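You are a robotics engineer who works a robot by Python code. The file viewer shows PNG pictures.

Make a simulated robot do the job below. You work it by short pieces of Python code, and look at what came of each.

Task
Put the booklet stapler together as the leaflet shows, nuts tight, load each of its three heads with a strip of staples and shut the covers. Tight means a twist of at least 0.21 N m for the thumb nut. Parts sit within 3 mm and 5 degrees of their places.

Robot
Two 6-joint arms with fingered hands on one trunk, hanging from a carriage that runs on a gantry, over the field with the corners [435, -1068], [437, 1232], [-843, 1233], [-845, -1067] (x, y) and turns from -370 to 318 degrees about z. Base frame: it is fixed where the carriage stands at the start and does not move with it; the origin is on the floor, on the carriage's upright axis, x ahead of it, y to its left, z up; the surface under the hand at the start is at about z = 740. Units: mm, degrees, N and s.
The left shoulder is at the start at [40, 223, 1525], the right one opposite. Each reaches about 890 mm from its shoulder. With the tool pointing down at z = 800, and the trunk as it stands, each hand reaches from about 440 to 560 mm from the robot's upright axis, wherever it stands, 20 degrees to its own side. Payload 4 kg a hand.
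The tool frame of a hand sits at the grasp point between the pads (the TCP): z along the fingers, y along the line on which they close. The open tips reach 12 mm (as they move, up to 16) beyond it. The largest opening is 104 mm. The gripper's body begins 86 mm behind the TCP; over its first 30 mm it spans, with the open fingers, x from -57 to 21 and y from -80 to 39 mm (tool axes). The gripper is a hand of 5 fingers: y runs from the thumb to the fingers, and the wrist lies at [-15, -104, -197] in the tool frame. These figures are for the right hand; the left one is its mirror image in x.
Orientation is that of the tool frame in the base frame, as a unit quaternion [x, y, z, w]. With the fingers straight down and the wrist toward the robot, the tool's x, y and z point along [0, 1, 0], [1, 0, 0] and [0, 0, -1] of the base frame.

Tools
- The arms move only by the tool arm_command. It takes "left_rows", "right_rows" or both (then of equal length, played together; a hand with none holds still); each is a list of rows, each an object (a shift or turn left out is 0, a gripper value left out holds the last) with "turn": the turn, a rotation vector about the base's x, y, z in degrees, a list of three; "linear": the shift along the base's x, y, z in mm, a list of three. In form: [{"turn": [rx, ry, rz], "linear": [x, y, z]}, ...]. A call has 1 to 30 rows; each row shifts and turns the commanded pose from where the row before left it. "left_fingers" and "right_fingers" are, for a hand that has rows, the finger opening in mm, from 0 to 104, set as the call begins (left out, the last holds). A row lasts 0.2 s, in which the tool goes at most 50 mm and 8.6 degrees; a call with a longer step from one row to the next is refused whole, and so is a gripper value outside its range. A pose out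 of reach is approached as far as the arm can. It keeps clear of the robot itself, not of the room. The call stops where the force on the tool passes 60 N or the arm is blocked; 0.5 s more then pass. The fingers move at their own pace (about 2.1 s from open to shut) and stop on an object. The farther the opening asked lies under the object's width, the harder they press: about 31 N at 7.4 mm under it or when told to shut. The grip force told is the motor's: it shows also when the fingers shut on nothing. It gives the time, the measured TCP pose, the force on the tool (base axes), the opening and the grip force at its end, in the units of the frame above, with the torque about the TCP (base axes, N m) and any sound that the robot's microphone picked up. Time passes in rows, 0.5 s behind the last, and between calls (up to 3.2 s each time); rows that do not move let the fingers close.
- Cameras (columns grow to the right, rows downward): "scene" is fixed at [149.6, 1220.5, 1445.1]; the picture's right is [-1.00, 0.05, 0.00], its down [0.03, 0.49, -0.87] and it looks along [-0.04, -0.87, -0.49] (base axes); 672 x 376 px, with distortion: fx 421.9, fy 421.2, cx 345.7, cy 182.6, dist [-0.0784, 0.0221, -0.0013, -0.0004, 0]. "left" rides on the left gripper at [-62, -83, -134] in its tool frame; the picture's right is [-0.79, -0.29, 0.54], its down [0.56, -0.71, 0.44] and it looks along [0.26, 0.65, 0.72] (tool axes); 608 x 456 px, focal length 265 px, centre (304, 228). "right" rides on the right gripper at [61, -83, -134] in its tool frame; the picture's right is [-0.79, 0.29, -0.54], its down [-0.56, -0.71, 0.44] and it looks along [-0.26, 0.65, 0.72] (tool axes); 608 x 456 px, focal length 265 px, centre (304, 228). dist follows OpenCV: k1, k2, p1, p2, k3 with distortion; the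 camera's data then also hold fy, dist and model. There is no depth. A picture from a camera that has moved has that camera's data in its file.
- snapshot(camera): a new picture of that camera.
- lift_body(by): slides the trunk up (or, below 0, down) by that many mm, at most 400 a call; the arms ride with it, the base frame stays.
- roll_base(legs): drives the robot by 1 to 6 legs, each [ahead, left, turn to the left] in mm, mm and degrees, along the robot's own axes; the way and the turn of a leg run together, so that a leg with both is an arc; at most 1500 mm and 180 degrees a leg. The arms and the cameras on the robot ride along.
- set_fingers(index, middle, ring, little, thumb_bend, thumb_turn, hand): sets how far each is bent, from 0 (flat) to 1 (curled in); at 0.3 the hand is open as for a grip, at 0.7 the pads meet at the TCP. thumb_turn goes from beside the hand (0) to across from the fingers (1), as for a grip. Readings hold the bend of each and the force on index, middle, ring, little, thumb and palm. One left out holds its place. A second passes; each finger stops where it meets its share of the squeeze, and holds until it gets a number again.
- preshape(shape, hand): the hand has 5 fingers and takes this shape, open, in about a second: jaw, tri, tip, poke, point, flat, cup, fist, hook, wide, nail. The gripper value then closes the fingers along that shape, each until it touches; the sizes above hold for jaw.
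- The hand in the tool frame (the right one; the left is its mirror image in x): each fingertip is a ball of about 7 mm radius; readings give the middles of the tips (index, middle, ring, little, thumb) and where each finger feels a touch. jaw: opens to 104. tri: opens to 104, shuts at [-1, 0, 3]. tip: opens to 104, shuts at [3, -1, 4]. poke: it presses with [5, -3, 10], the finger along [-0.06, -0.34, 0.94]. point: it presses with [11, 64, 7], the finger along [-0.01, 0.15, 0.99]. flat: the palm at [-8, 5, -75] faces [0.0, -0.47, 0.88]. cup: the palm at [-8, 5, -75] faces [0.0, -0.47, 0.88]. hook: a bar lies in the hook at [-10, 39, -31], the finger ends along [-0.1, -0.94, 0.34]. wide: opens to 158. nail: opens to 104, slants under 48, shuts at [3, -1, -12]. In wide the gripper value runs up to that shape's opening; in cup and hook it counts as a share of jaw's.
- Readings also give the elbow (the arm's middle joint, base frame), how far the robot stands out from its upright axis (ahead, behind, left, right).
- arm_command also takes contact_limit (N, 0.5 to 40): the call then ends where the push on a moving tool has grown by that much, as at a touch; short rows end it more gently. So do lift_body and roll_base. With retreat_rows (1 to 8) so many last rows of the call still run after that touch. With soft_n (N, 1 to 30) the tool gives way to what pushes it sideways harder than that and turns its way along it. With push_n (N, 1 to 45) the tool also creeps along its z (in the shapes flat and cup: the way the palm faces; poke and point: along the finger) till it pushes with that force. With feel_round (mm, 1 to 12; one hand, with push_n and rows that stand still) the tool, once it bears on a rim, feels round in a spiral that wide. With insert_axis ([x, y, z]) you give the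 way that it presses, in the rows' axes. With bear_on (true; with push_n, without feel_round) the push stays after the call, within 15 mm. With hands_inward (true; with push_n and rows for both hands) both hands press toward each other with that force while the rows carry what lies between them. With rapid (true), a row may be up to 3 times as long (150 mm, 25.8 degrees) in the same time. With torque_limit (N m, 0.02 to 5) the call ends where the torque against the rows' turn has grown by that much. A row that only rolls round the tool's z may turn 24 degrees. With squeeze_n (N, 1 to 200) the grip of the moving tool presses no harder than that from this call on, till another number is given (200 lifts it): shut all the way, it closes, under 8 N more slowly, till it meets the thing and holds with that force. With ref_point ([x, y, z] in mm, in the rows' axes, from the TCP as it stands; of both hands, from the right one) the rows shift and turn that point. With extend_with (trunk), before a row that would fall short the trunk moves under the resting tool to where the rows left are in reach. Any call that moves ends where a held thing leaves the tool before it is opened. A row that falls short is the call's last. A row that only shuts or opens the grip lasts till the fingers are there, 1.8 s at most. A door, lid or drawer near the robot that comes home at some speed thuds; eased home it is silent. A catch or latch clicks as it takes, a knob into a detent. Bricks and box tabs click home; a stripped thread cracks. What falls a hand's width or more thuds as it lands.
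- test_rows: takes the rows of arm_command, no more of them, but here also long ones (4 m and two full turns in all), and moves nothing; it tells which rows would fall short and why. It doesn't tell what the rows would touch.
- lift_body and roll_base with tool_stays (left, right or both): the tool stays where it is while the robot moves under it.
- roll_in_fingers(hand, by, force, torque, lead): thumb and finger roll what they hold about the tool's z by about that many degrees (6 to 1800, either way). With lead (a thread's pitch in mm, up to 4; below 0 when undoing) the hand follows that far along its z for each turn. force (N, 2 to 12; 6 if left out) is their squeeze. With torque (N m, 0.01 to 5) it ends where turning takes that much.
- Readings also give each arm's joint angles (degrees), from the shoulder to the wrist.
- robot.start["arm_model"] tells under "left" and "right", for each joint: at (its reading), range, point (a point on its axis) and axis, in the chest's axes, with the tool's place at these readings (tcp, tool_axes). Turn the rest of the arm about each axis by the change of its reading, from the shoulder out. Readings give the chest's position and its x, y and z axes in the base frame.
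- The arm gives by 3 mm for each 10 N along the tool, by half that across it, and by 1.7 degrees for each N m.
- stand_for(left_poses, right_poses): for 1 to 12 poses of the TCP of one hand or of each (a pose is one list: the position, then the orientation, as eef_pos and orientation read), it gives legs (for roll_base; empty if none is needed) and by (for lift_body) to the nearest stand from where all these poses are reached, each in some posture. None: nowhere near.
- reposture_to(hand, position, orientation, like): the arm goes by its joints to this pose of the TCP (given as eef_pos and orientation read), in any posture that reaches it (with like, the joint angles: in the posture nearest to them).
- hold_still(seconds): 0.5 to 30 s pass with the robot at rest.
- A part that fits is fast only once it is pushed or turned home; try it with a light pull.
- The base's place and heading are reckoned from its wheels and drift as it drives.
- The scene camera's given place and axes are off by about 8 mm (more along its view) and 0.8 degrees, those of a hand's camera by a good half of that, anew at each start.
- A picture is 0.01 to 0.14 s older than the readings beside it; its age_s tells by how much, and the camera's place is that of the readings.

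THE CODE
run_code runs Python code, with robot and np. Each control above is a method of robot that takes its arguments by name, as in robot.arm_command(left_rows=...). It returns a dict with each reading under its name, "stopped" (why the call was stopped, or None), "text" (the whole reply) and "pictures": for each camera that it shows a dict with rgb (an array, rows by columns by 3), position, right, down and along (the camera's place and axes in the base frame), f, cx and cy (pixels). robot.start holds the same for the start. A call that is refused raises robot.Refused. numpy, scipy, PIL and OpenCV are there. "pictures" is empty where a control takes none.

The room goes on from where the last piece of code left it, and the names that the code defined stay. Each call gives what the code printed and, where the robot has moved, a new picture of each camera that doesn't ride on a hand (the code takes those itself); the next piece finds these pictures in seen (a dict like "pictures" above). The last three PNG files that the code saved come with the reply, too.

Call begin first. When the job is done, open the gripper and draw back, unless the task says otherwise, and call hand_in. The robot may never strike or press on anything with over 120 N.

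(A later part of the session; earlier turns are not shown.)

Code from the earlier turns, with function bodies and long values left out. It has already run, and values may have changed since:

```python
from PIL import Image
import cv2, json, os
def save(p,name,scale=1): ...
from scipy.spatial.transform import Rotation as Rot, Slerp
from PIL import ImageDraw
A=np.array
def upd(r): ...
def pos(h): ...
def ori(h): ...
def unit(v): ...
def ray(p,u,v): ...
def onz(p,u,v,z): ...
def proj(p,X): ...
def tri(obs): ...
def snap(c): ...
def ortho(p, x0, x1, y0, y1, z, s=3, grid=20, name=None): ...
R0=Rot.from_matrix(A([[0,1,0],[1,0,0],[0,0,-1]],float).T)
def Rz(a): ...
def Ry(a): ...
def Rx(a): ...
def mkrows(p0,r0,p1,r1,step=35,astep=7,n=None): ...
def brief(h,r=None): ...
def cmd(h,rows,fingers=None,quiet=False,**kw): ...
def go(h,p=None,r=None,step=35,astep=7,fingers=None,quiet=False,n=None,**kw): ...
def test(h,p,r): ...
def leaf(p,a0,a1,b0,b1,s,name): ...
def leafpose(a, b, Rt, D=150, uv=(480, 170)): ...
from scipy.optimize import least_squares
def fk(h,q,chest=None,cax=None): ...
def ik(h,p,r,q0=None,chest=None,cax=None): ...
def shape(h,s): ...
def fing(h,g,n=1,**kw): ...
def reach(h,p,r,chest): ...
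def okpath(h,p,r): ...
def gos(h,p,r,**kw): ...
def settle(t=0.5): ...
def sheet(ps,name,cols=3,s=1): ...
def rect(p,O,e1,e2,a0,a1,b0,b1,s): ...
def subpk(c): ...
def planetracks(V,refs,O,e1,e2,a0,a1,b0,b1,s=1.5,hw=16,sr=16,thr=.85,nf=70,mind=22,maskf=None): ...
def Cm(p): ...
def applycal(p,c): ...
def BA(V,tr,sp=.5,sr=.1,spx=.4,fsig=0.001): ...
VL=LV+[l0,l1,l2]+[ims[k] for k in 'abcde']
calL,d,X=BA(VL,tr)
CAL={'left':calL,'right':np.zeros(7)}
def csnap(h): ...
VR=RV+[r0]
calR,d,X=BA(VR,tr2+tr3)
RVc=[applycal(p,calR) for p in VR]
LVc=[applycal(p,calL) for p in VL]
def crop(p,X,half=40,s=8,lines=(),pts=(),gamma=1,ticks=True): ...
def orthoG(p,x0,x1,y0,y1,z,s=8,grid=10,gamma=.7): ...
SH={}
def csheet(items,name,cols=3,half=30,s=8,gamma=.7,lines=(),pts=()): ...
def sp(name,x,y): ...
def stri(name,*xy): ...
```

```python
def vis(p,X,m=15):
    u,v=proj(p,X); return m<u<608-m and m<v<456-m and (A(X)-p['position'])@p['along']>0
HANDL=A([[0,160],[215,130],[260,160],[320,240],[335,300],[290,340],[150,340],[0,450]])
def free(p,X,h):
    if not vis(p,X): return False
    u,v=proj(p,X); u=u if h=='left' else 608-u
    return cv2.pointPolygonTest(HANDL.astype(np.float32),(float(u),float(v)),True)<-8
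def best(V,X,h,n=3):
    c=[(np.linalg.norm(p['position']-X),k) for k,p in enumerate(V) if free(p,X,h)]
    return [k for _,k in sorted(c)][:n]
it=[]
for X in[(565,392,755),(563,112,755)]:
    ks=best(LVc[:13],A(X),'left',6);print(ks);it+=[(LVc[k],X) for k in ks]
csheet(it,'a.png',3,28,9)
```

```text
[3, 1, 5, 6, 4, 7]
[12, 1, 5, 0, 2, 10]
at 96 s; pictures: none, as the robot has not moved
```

View /workdir/runs/start0/a.png

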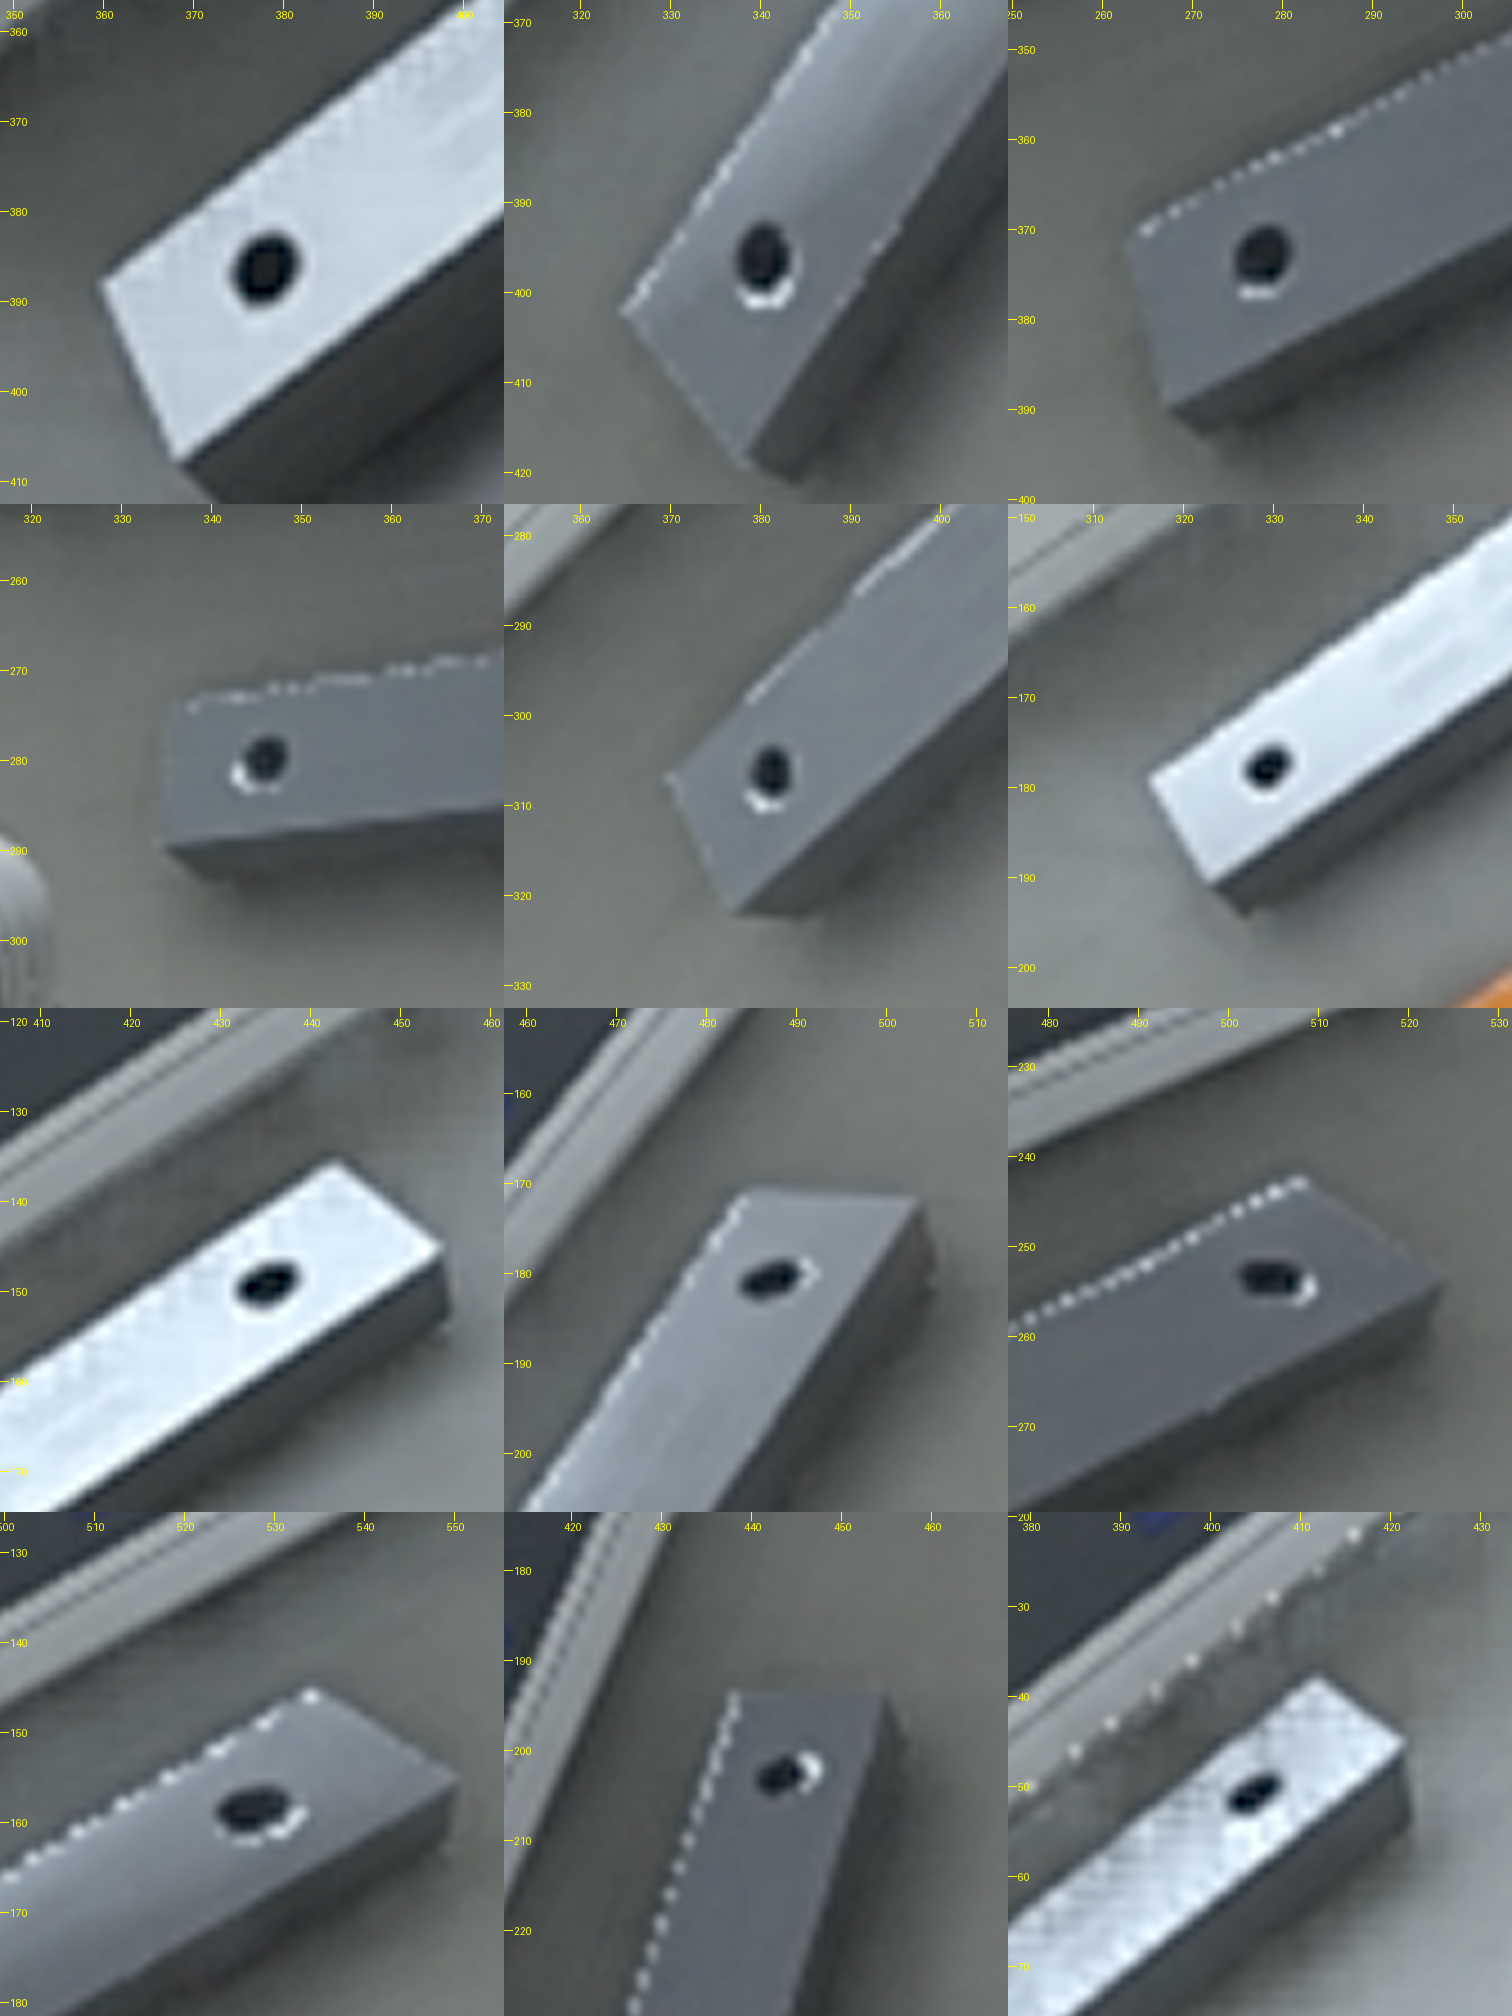

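```python
hL=stri('a.png',(265,270),(764,260),(1263,257),(264,762),(771,775),(1268,766))
hR=stri('a.png',(268,1284),(773,1279),(1272,1280),(256,1812),(783,1775),(1255,1794))
print(np.linalg.norm(hL-hR))
print('corners');stri('a.png',(99,282),(620,312),(1125,236),(1147,778));stri('a.png',(177,463),(747,466),(1168,410),(160,847),(733,914),(1210,885))
stri('a.png',(797,487),(1205,438),(205,884),(810,918),(1248,914))
stri('a.png',(445,1247),(920,1198),(1445,1282),(460,1778),(1406,1741));stri('a.png',(450,1315),(935,1255),(1412,1810))
parts={'nut1':(327,450,755),'nut2':(350,222,755),'anv1':(495,158,755),'anv2':(413,203,755),'spr1':(410,452,760),'spr2':(390,335,760),'spr3':(298,222,760),'pu1':(508,388,760),'pu2':(364,388,760),'pu3':(323,140,760)}
it=[]
for n in['nut1','nut2','anv1','anv2']:
    X=A(parts[n]);ks=best(LVc[:13],X,'left',4);ks=(ks*2)[:4];print(n,ks);it+=[(LVc[k],X) for k in ks]
csheet(it,'b.png',4,32,7)
it=[]
for n in['spr1','spr2','spr3','pu1','pu2','pu3']:
    X=A(parts[n]);ks=best(LVc[:13],X,'left',4);ks=(ks*2)[:4];print(n,ks);it+=[(LVc[k],X) for k in ks]
csheet(it[:12],'c.png',4,32,7);csheet(it[12:],'d.png',4,32,7)
```

```text
[565.1 392.1 753.6] [0.3 0.7 0.2 0.5 1.  0.3]
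[559.9 114.6 755.3] [1.3 0.6 0.6 1.7 0.3 1. ]
277.60782285138276
corners
[575.8 407.  753.4] [0.6 0.9 0.3 0.2]
[555.4 407.  752.9] [0.2 0.1 0.2 0.8 0.9 0.3]
[556.2 407.  740.4] [0.9 0.3 0.3 1.2 0.8]
[550.3  99.5 754.5] [1.5 0.5 0.4 1.3 1.1]
[550.1 100.1 745.2] [1.4 0.5 1. ]
nut1 [8, 9, 7, 10]
nut2 [12, 10, 11, 9]
anv1 [12, 1, 5, 0]
anv2 [12, 10, 0, 9]
spr1 [8, 7, 12, 8]
spr2 [7, 9, 8, 12]
spr3 [10, 11, 9, 10]
pu1 [6, 5, 4, 7]
pu2 [8, 9, 7, 11]
pu3 [11, 10, 9, 11]
at 96 s; pictures: b.png, c.png, d.png
```

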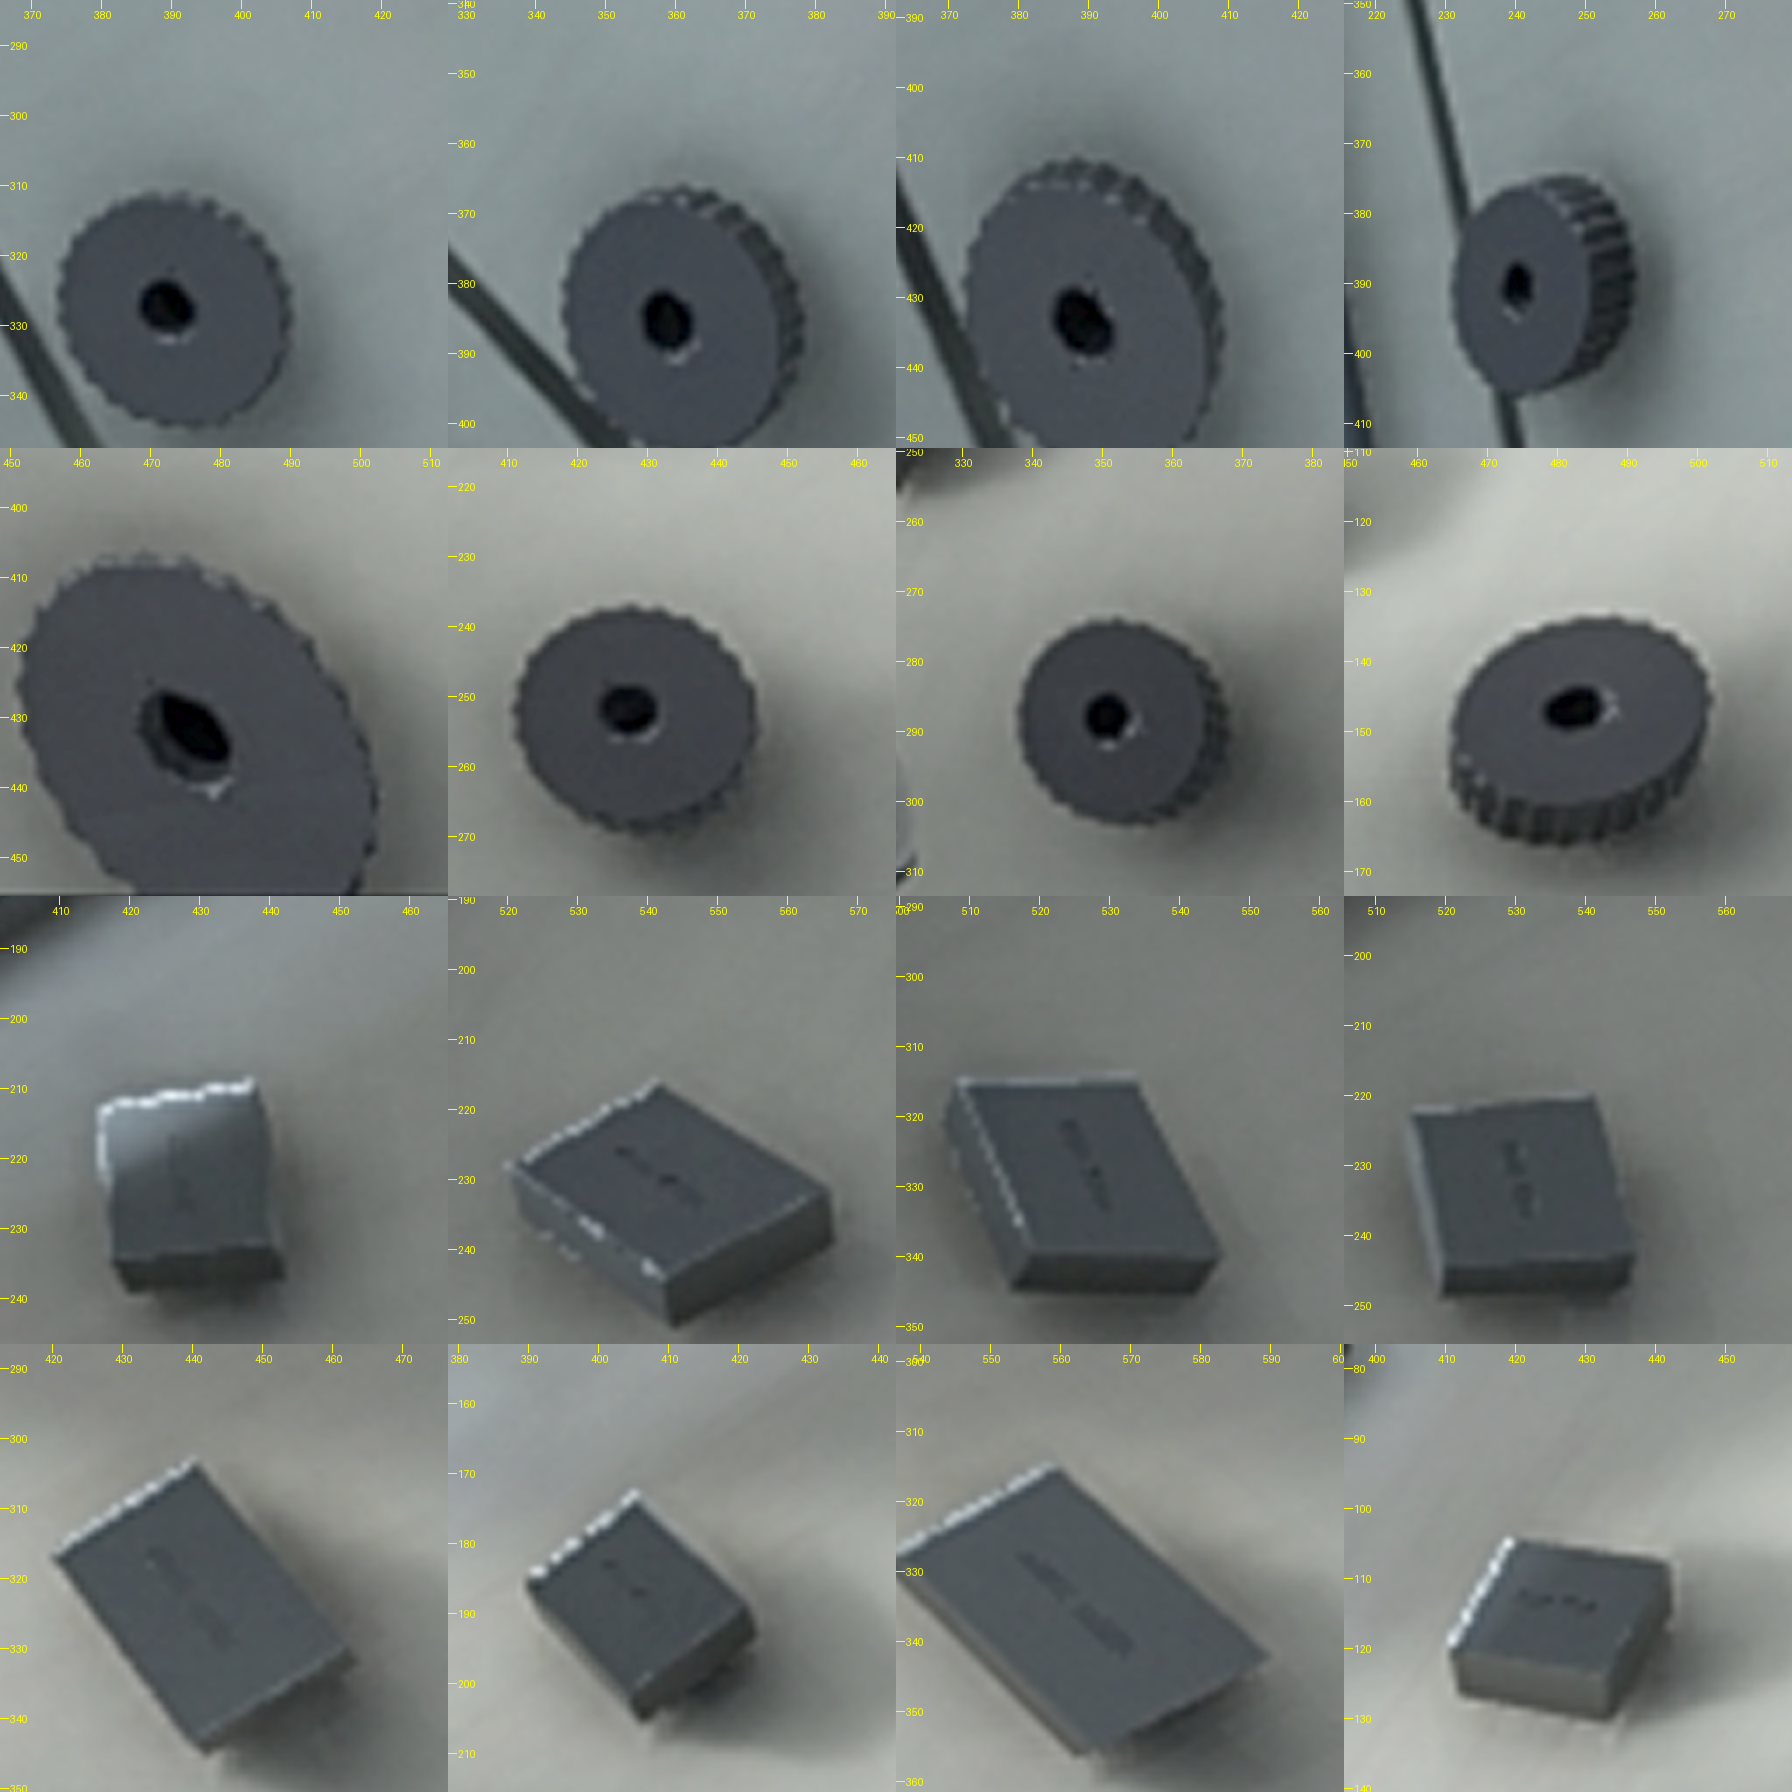

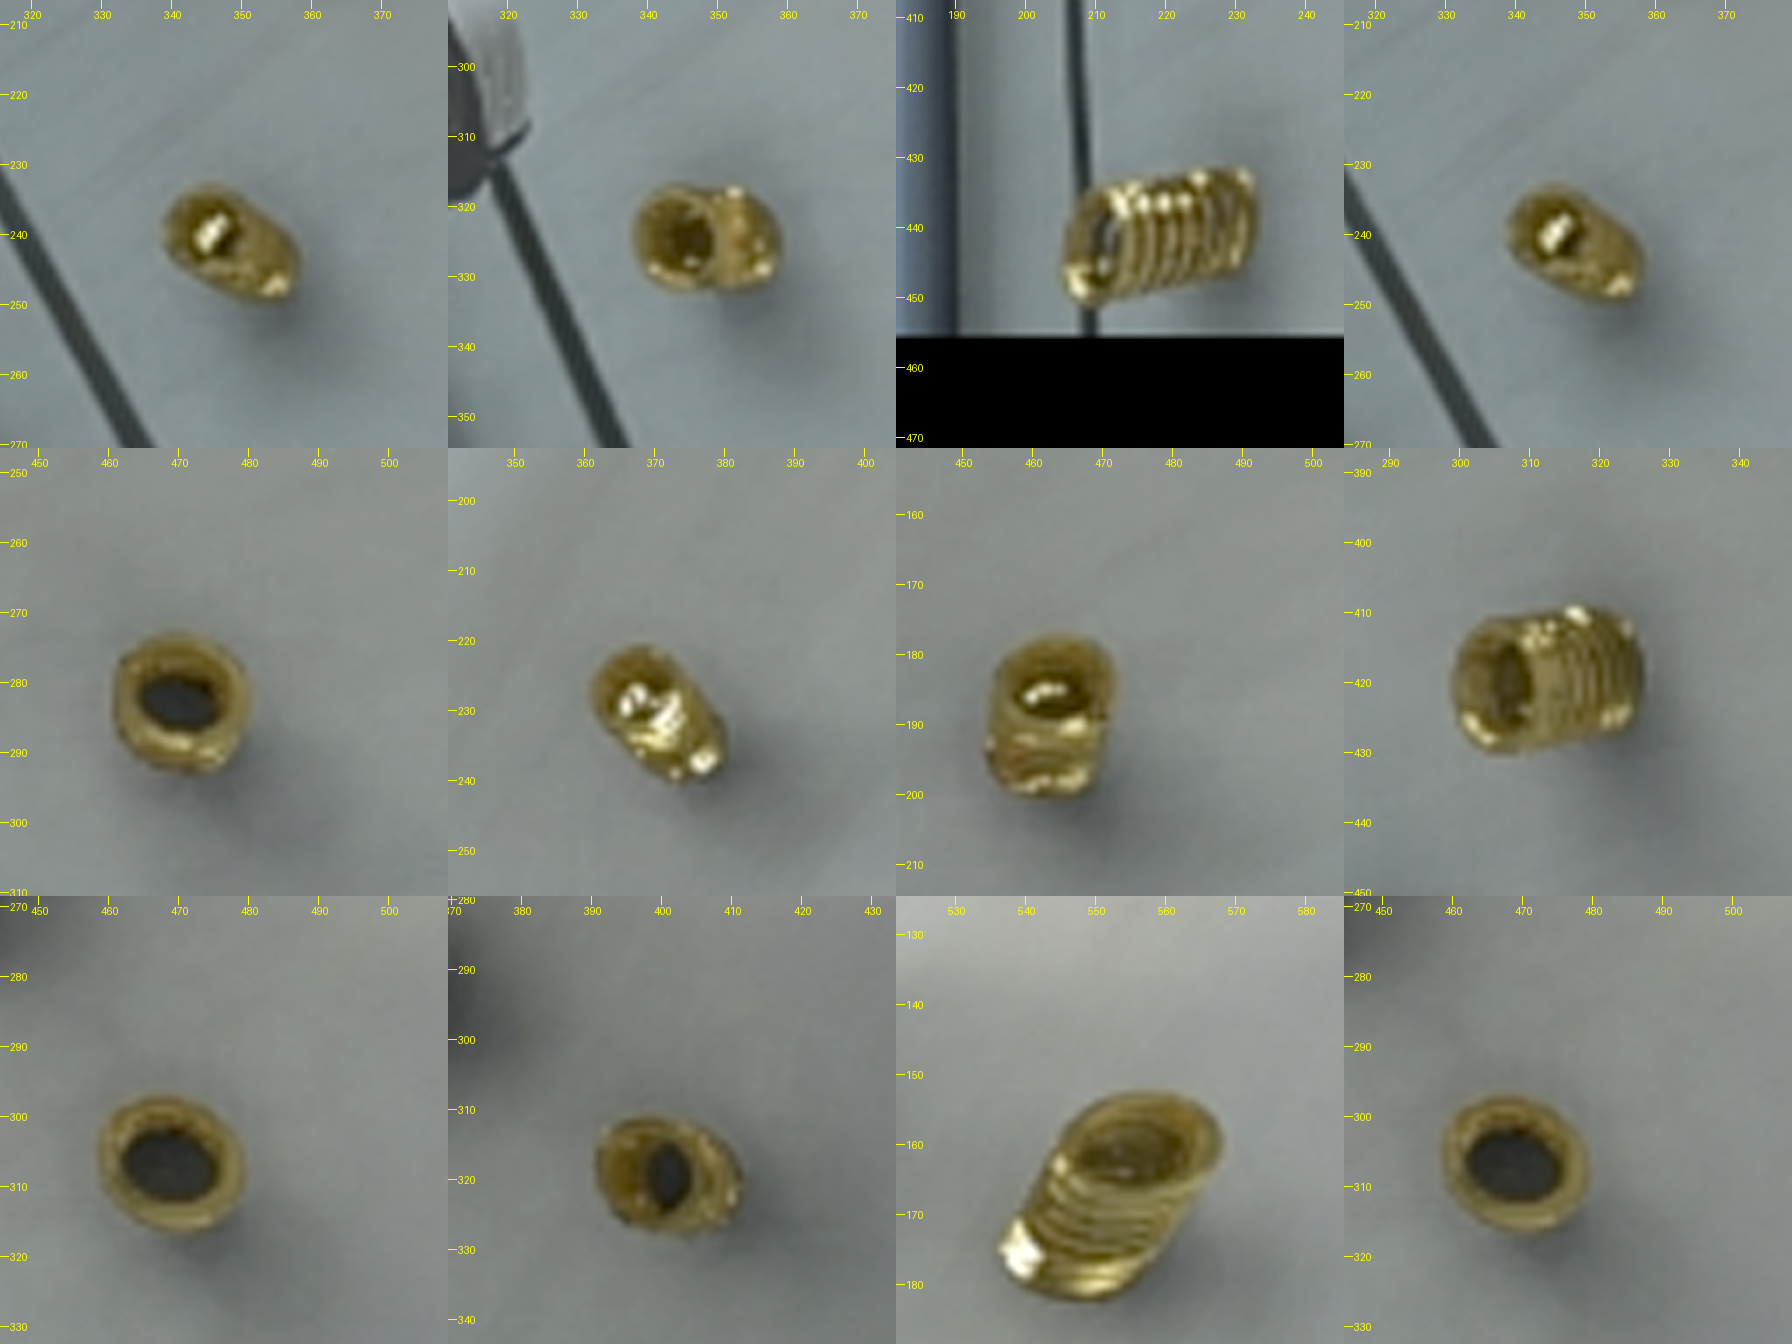

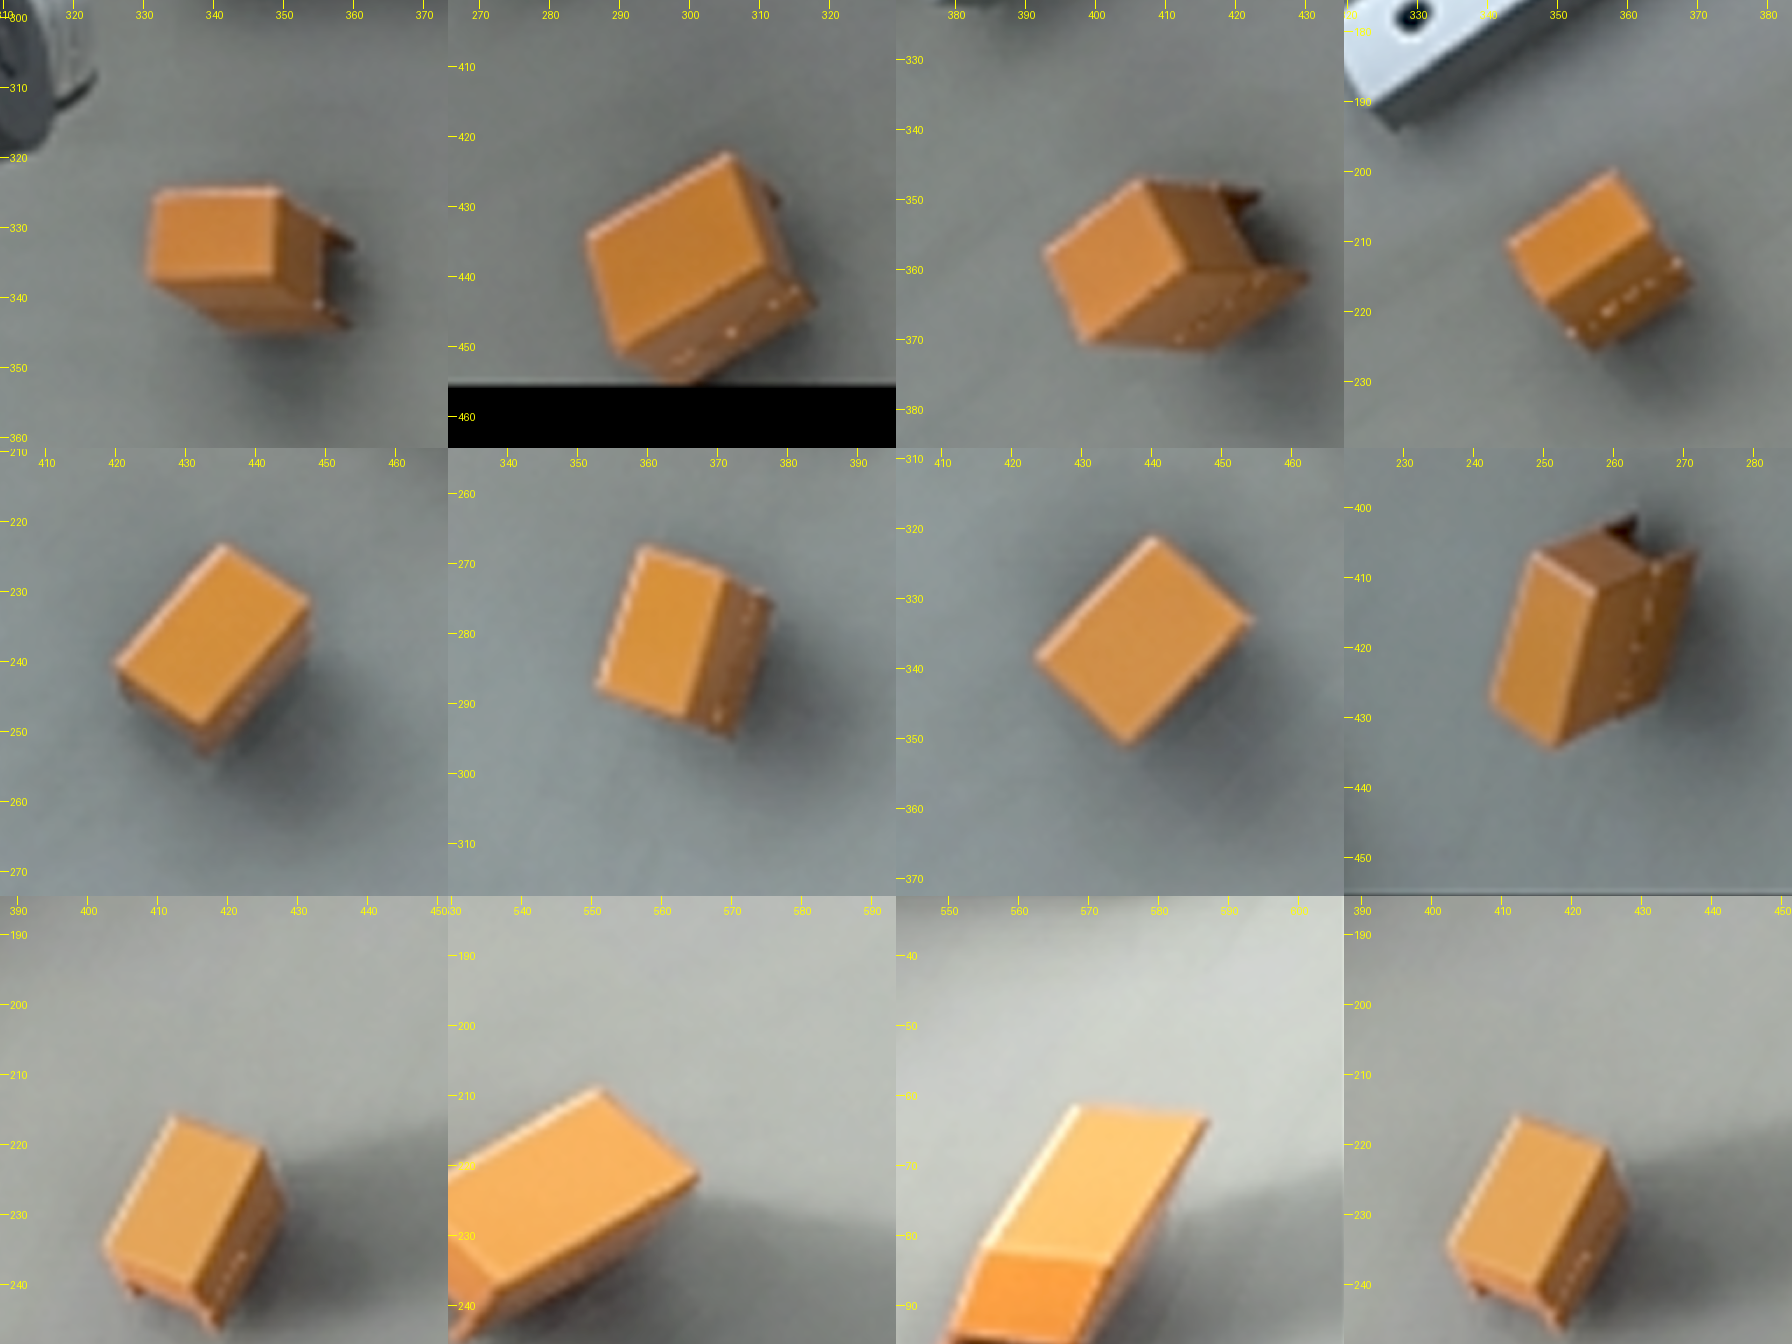

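```python
PL=[('barpick',(563,253,752),0),('barplace',(398,-88,765),0),('barup',(398,-88,830),0),('nut1',(322,455,750),30),('nutL',(398,52,790),0),('nutR',(398,-228,790),-30),('anvR',(366,-173,770),0),('anvR90',(366,-173,770),-90),('sprR',(426,-173,790),-80),('sprL',(426,-3,790),-80),('spr1',(408,455,760),0)]
PR=[('obs',(380,-340,880),40),('obs2',(330,-300,850),60)]
def stand(b,PL,PR):
    chest=(b[0],b[1],b[2]); C=Rz(b[3]).as_matrix(); out=''
    for h,PP in(('left',PL),('right',PR)):
        for n,p,y in PP:
            bq=(None,1e9,0)
            r=Rz(y)*R0 if np.isscalar(y) else y
            for s in [[10,20,0,70,0,-50,0],[20,10,0,50,-70,-50,90],[20,30,0,70,70,-50,-90]]:
                q,e,m=ik(h,A(p,float),r,s,chest,C)
                if e<bq[1]: bq=(q,e,m)
                if e<1: break
            q,e,m=bq; out+=f"{n}:{'X%.0f'%e if e>1 else '%.0f(%.0f)'%(m,q[1])} "
    print(b,out)
for b in[(0,-230,1380,0),(0,-300,1380,0),(0,-300,1300,0),(0,-360,1300,0),(-40,-300,1300,0),(0,-200,1380,-20),(0,-120,1380,-30)]: stand(b,PL,PR)
def Q(p,r): return list(map(float,p))+r.as_quat().tolist()
print(robot.stand_for(left_poses=[Q(p,Rz(y)*R0) for n,p,y in PL[:6]])['text'])
```

```text
(0, -230, 1380, 0) barpick:28(21) barplace:3(-20) barup:X7 nut1:53(42) nutL:25(2) nutR:X11 anvR:X45 anvR90:7(-16) sprR:8(-15) sprL:29(8) spr1:X16 obs:0(-23) obs2:17(-1) 
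(0, -300, 1380, 0) barpick:X22 barplace:14(-9) barup:11(-12) nut1:X11 nutL:37(14) nutR:2(-4) anvR:X4 anvR90:17(-6) sprR:17(-6) sprL:30(18) spr1:X53 obs:0(-10) obs2:4(-14) 
(0, -300, 1300, 0) barpick:44(30) barplace:10(-13) barup:7(-16) nut1:55(55) nutL:31(19) nutR:X2 anvR:X26 anvR90:13(-8) sprR:16(-7) sprL:23(22) spr1:X20 obs:X6 obs2:0(-19) 
(0, -360, 1300, 0) barpick:X11 barplace:23(0) barup:22(0) nut1:X10 nutL:34(32) nutR:3(-20) anvR:3(-20) anvR90:14(4) sprR:18(4) sprL:25(30) spr1:X54 obs:X26 obs2:X26 
(-40, -300, 1300, 0) barpick:X6 barplace:12(-11) barup:9(-14) nut1:47(51) nutL:37(17) nutR:X2 anvR:X19 anvR90:14(-7) sprR:17(-6) sprL:21(19) spr1:X32 obs:X5 obs2:1(-16) 
(0, -200, 1380, -20) barpick:60(38) barplace:12(-11) barup:9(-14) nut1:X11 nutL:34(14) nutR:X8 anvR:X11 anvR90:19(-4) sprR:22(-1) sprL:44(29) spr1:26(55) obs:4(-12) obs2:6(-15) 
(0, -120, 1380, -30) barpick:44(38) barplace:8(-15) barup:3(-20) nut1:6(55) nutL:29(6) nutR:X17 anvR:X24 anvR90:16(-7) sprR:19(-4) sprL:37(26) spr1:18(47) obs:9(-10) obs2:10(-11) 
legs: None
by: None
at 96 s; pictures: scene
```

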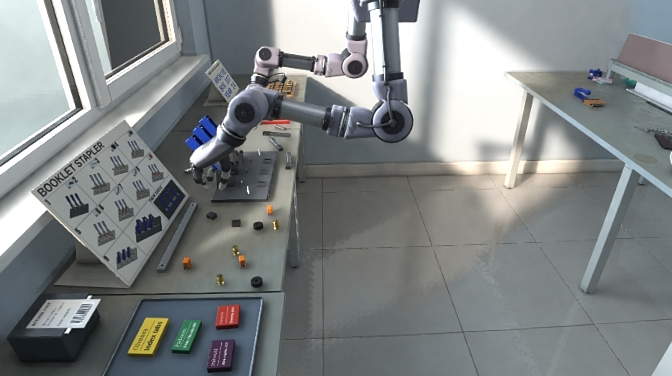

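```python
from scipy.ndimage import map_coordinates
UP=A([0,0,1.])
def rectE(x0,x1,y0,y1,z,inner=False):
    # top-face outline; each edge (P0,P1,n1,n2)
    c=[A([x0,y0,z]),A([x1,y0,z]),A([x1,y1,z]),A([x0,y1,z])]; ns=[(0,-1,0),(1,0,0),(0,1,0),(-1,0,0)]
    return [(c[i],c[(i+1)%4],UP,A(ns[i],float)*(-1 if inner else 1)) for i in range(4)]
def boxE(x0,x1,y0,y1,z0,z1,bottom=True,vert=True):
    E=rectE(x0,x1,y0,y1,z1); ns=A([(0,-1,0),(1,0,0),(0,1,0),(-1,0,0)],float); c=[(x0,y0),(x1,y0),(x1,y1),(x0,y1)]
    for i in range(4):
        if bottom: E.append((A([*c[i],z0]),A([*c[(i+1)%4],z0]),-UP,ns[i]))
        if vert: E.append((A([*c[i],z0]),A([*c[i],z1]),ns[i-1],ns[i]))
    return E
def circE(r,z,cx=0,cy=0,n=20,top=True):
    a=np.linspace(0,2*np.pi,n+1); rr=r*(1+1/np.cos(np.pi/n))/2; P=np.stack([cx+rr*np.cos(a),cy+rr*np.sin(a),a*0+z],1)
    return [(P[i],P[i+1],UP if top else -UP,A([np.cos(a[i]+np.pi/n),np.sin(a[i]+np.pi/n),0])) for i in range(n)]
def gimg(p):
    if '_g' not in p:
        p['_g']=cv2.GaussianBlur(np.sqrt(p['rgb'].astype(np.float32)/255+.01),(0,0),.6)
    return p['_g']
def Tf(t,R_): return (A(t,float),R_)
def samples(p,E,t,Rm,mask=None,spc=2.5,occ=None):
    c=Rm.inv().apply(p['position']-t); P=[];D=[];I=[]
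    for k,(a,b,n1,n2) in enumerate(E):
        v=unit(c-(a+b)/2)
        if max(n1@v,n2@v)<.08: continue
        w=Rm.apply([a,b])+t
        if ((w-p['position'])@p['along']).min()<20: continue
        l=np.linalg.norm(np.diff(proj(p,w),axis=0)); n=int(min(60,max(1,l/spc)))
        for s in (np.arange(n)+.5)/n:
            if l>10 and (s*l<1.5 or (1-s)*l<1.5): continue
            P.append(a+(b-a)*s);D.append(unit(b-a));I.append(k)
    if not P: return np.zeros((0,3)),np.zeros((0,3)),np.zeros(0,int)
    P=A(P);D=A(D);I=A(I);W=Rm.apply(P)+t;uv=proj(p,W)
    ok=(uv[:,0]>6)&(uv[:,0]<601)&(uv[:,1]>6)&(uv[:,1]<449)
    m=p.get('mask') if mask is None else mask
    if m is not None: ok[ok]&=m[uv[ok,1].round().astype(int),uv[ok,0].round().astype(int)]==0
    if occ:
        o=p['position'];dv=W-o
        for (lo,hi) in occ:
            with np.errstate(divide='ignore',invalid='ignore'):
                t0=(A(lo)-o)/dv;t1=(A(hi)-o)/dv
            tn=np.minimum(t0,t1).max(1);tf=np.maximum(t0,t1).min(1)
            ok&=~((tn<tf)&(tn<.99)&(tf>0))
    return P[ok],D[ok],I[ok]
def findedges(p,W,Dw,R_):
    uv=proj(p,W);tg=proj(p,W+Dw*.5)-uv;tg/=np.linalg.norm(tg,axis=1,keepdims=True)+1e-9;nr=np.stack([-tg[:,1],tg[:,0]],1)
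    s=np.arange(-R_-.5,R_+.51,.25);g=gimg(p);prof=0
    for o in(-1.2,0,1.2):
        q=(uv[:,None]+nr[:,None]*s[None,:,None]+tg[:,None]*o).astype(np.float32)
        prof=prof+cv2.remap(g,q[...,0],q[...,1],cv2.INTER_CUBIC)/3
    G=np.linalg.norm(prof[:,4:]-prof[:,:-4],axis=2);s=s[2:-2]
    pk=np.zeros_like(G);pk[:,1:-1]=np.where((G[:,1:-1]>=G[:,2:])&(G[:,1:-1]>=G[:,:-2]),G[:,1:-1],0)
    sc=np.minimum(pk,.12)*np.exp(-.5*(s/(R_*.7))**2)+.05*pk;j=sc.argmax(1);a=pk[np.arange(len(j)),j]
    return uv+nr*s[j][:,None],nr,np.clip((a-.008)/.04,0,1)
def efit(V,Ef,x0,sig,pose,Rs=(5,4,3,2,1.5,1.5),occ=None,verbose=True):
    # Ef(x)-> edges ; pose(x,k)->(t,Rot) in view k ; prior sig about x0
    x0=A(x0,float);x=x0.copy();sig=A(sig,float);varE=callable(Ef)
    for R_ in Rs:
        E=Ef(x) if varE else Ef;obs=[]
        for k,p in enumerate(V):
            t,Rm=pose(x,k);P,D,I=samples(p,E,t,Rm,occ=occ)
            if len(P)==0: continue
            m,nr,w=findedges(p,Rm.apply(P)+t,Rm.apply(D),R_)
            a=A([E[i][0] for i in I]);b=A([E[i][1] for i in I]);fr=np.linalg.norm(P-a,axis=1)/np.linalg.norm(b-a,axis=1)
            obs.append((k,P,I,fr,m,nr,w))
        def res(x,rob=True):
            o=[]
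            if varE: E=Ef(x);EA=A([e[0] for e in E]);EB=A([e[1] for e in E])
            for k,P,I,fr,m,nr,w in obs:
                if varE: P=EA[I]+(EB[I]-EA[I])*fr[:,None]
                t,Rm=pose(x,k);e=((proj(V[k],Rm.apply(P)+t)-m)*nr).sum(1)
                if rob: c=R_*.4; e=np.sign(e)*c*np.sqrt(np.log1p((e/c)**2))*w/1.0
                else: e=e[w>.5]
                o.append(e)
            return np.concatenate(o+([(x-x0)/sig] if rob else []))
        s=least_squares(res,x,diff_step=None,max_nfev=8);x=s.x
    e=res(x,False);sd=np.sqrt(np.diag(np.linalg.inv(s.jac.T@s.jac)))
    if verbose: print('fit',np.round(x,2).tolist(),'sd',np.round(sd,2).tolist(),'n',len(e),'/',sum(len(o[1]) for o in obs),'med',round(float(np.median(np.abs(e))),2))
    return x
def elines(p,E,t,Rm,col=(255,0,0,150)):
    c=Rm.inv().apply(p['position']-t);o=[]
    for a,b,n1,n2 in E:
        v=unit(c-(a+b)/2)
        if max(n1@v,n2@v)>0: o.append((Rm.apply([a,b])+t,col))
    return o
def hmask(h,poly=HANDL):
    m=np.zeros((456,608),np.uint8);cv2.fillPoly(m,[poly.astype(np.int32)],1)
    return m if h=='left' else m[:,::-1].copy()
HANDL=A([[0,160],[170,135],[225,130],[265,165],[305,215],[322,245],[332,305],[305,335],[245,356],[150,345],[0,456]])
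for p in RVc:p['mask']=hmask('right',HANDL)
for p in LVc:p['mask']=hmask('left',HANDL)
YC=-88.2;HY=[-3.2,-88.2,-173.2]
def baseE(q=(365.8,20.4,24.4,3.2,760,755,339.3,508,170)):
    px,a,b,w,zr,zp,xf,xb,hl=q;E=[]
    for y in HY:
        E+=rectE(px-a/2,px+a/2,y-b/2,y+b/2,zr,True)+rectE(px-a/2-w,px+a/2+w,y-b/2-w,y+b/2+w,zr)
    E+=rectE(xf,xb,YC-hl,YC+hl,zp)
    return E
OCC=[((451,y-19,755),(510,y+19,822)) for y in HY]+[((485,y-14,815),(570,y+14,945)) for y in HY]
I3=Rot.identity()
def planar(x): # rotation about the stapler's middle
    R_=Rz(x[2]);c=A([400,YC,0]);return c-R_.apply(c)+A([x[0],x[1],x[3] if len(x)>3 else 0]),R_
VB=[RVc[7],RVc[9],RVc[10],RVc[11],LVc[11],RVc[12]]
xb=efit(VB,lambda x:baseE(x[3:12]),[0,0,0,365.8,20.4,24.4,3.2,760,755,339.3,508,170],[.01,2,1,2,1,1,1,1,1,3,3,3],lambda x,k:planar(x[:3]),occ=OCC)
BE=baseE(xb[3:])
for p in VB: efit([p],BE,[0,0,0,0],[3,3,1,.5],lambda x,k:planar(x),occ=OCC)
sheet([crop(p,(400,-88,760),110,4,elines(p,BE,*planar(xb[:3])),gamma=.7) for p in (RVc[9],LVc[11])],'a.png',2)
```

```text
fit [0.0, -0.11, -0.15, 366.1, 21.17, 22.38, 2.9, 758.42, 754.21, 338.86, 512.13, 173.5] sd [0.01, 0.08, 0.03, 0.08, 0.18, 0.2, 0.1, 0.11, 0.14, 0.07, 0.31, 0.09] n 1462 / 1502 med 0.26
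fit [-0.5, -0.77, -0.01, 0.31] sd [0.2, 0.39, 0.11, 0.35] n 200 / 211 med 0.25
fit [-0.11, -0.18, -0.15, 0.21] sd [0.1, 0.15, 0.05, 0.2] n 339 / 345 med 0.24
fit [0.54, -0.48, 0.09, 0.18] sd [0.14, 0.19, 0.06, 0.22] n 319 / 322 med 0.24
fit [-0.12, -0.05, -0.07, -0.56] sd [0.11, 0.14, 0.06, 0.23] n 301 / 305 med 0.23
fit [0.37, 0.76, -0.07, 0.56] sd [0.26, 0.32, 0.12, 0.38] n 178 / 191 med 0.26
fit [-0.68, 0.37, -0.0, 0.05] sd [0.42, 0.25, 0.18, 0.46] n 125 / 125 med 0.04
at 96 s; pictures: a.png
```

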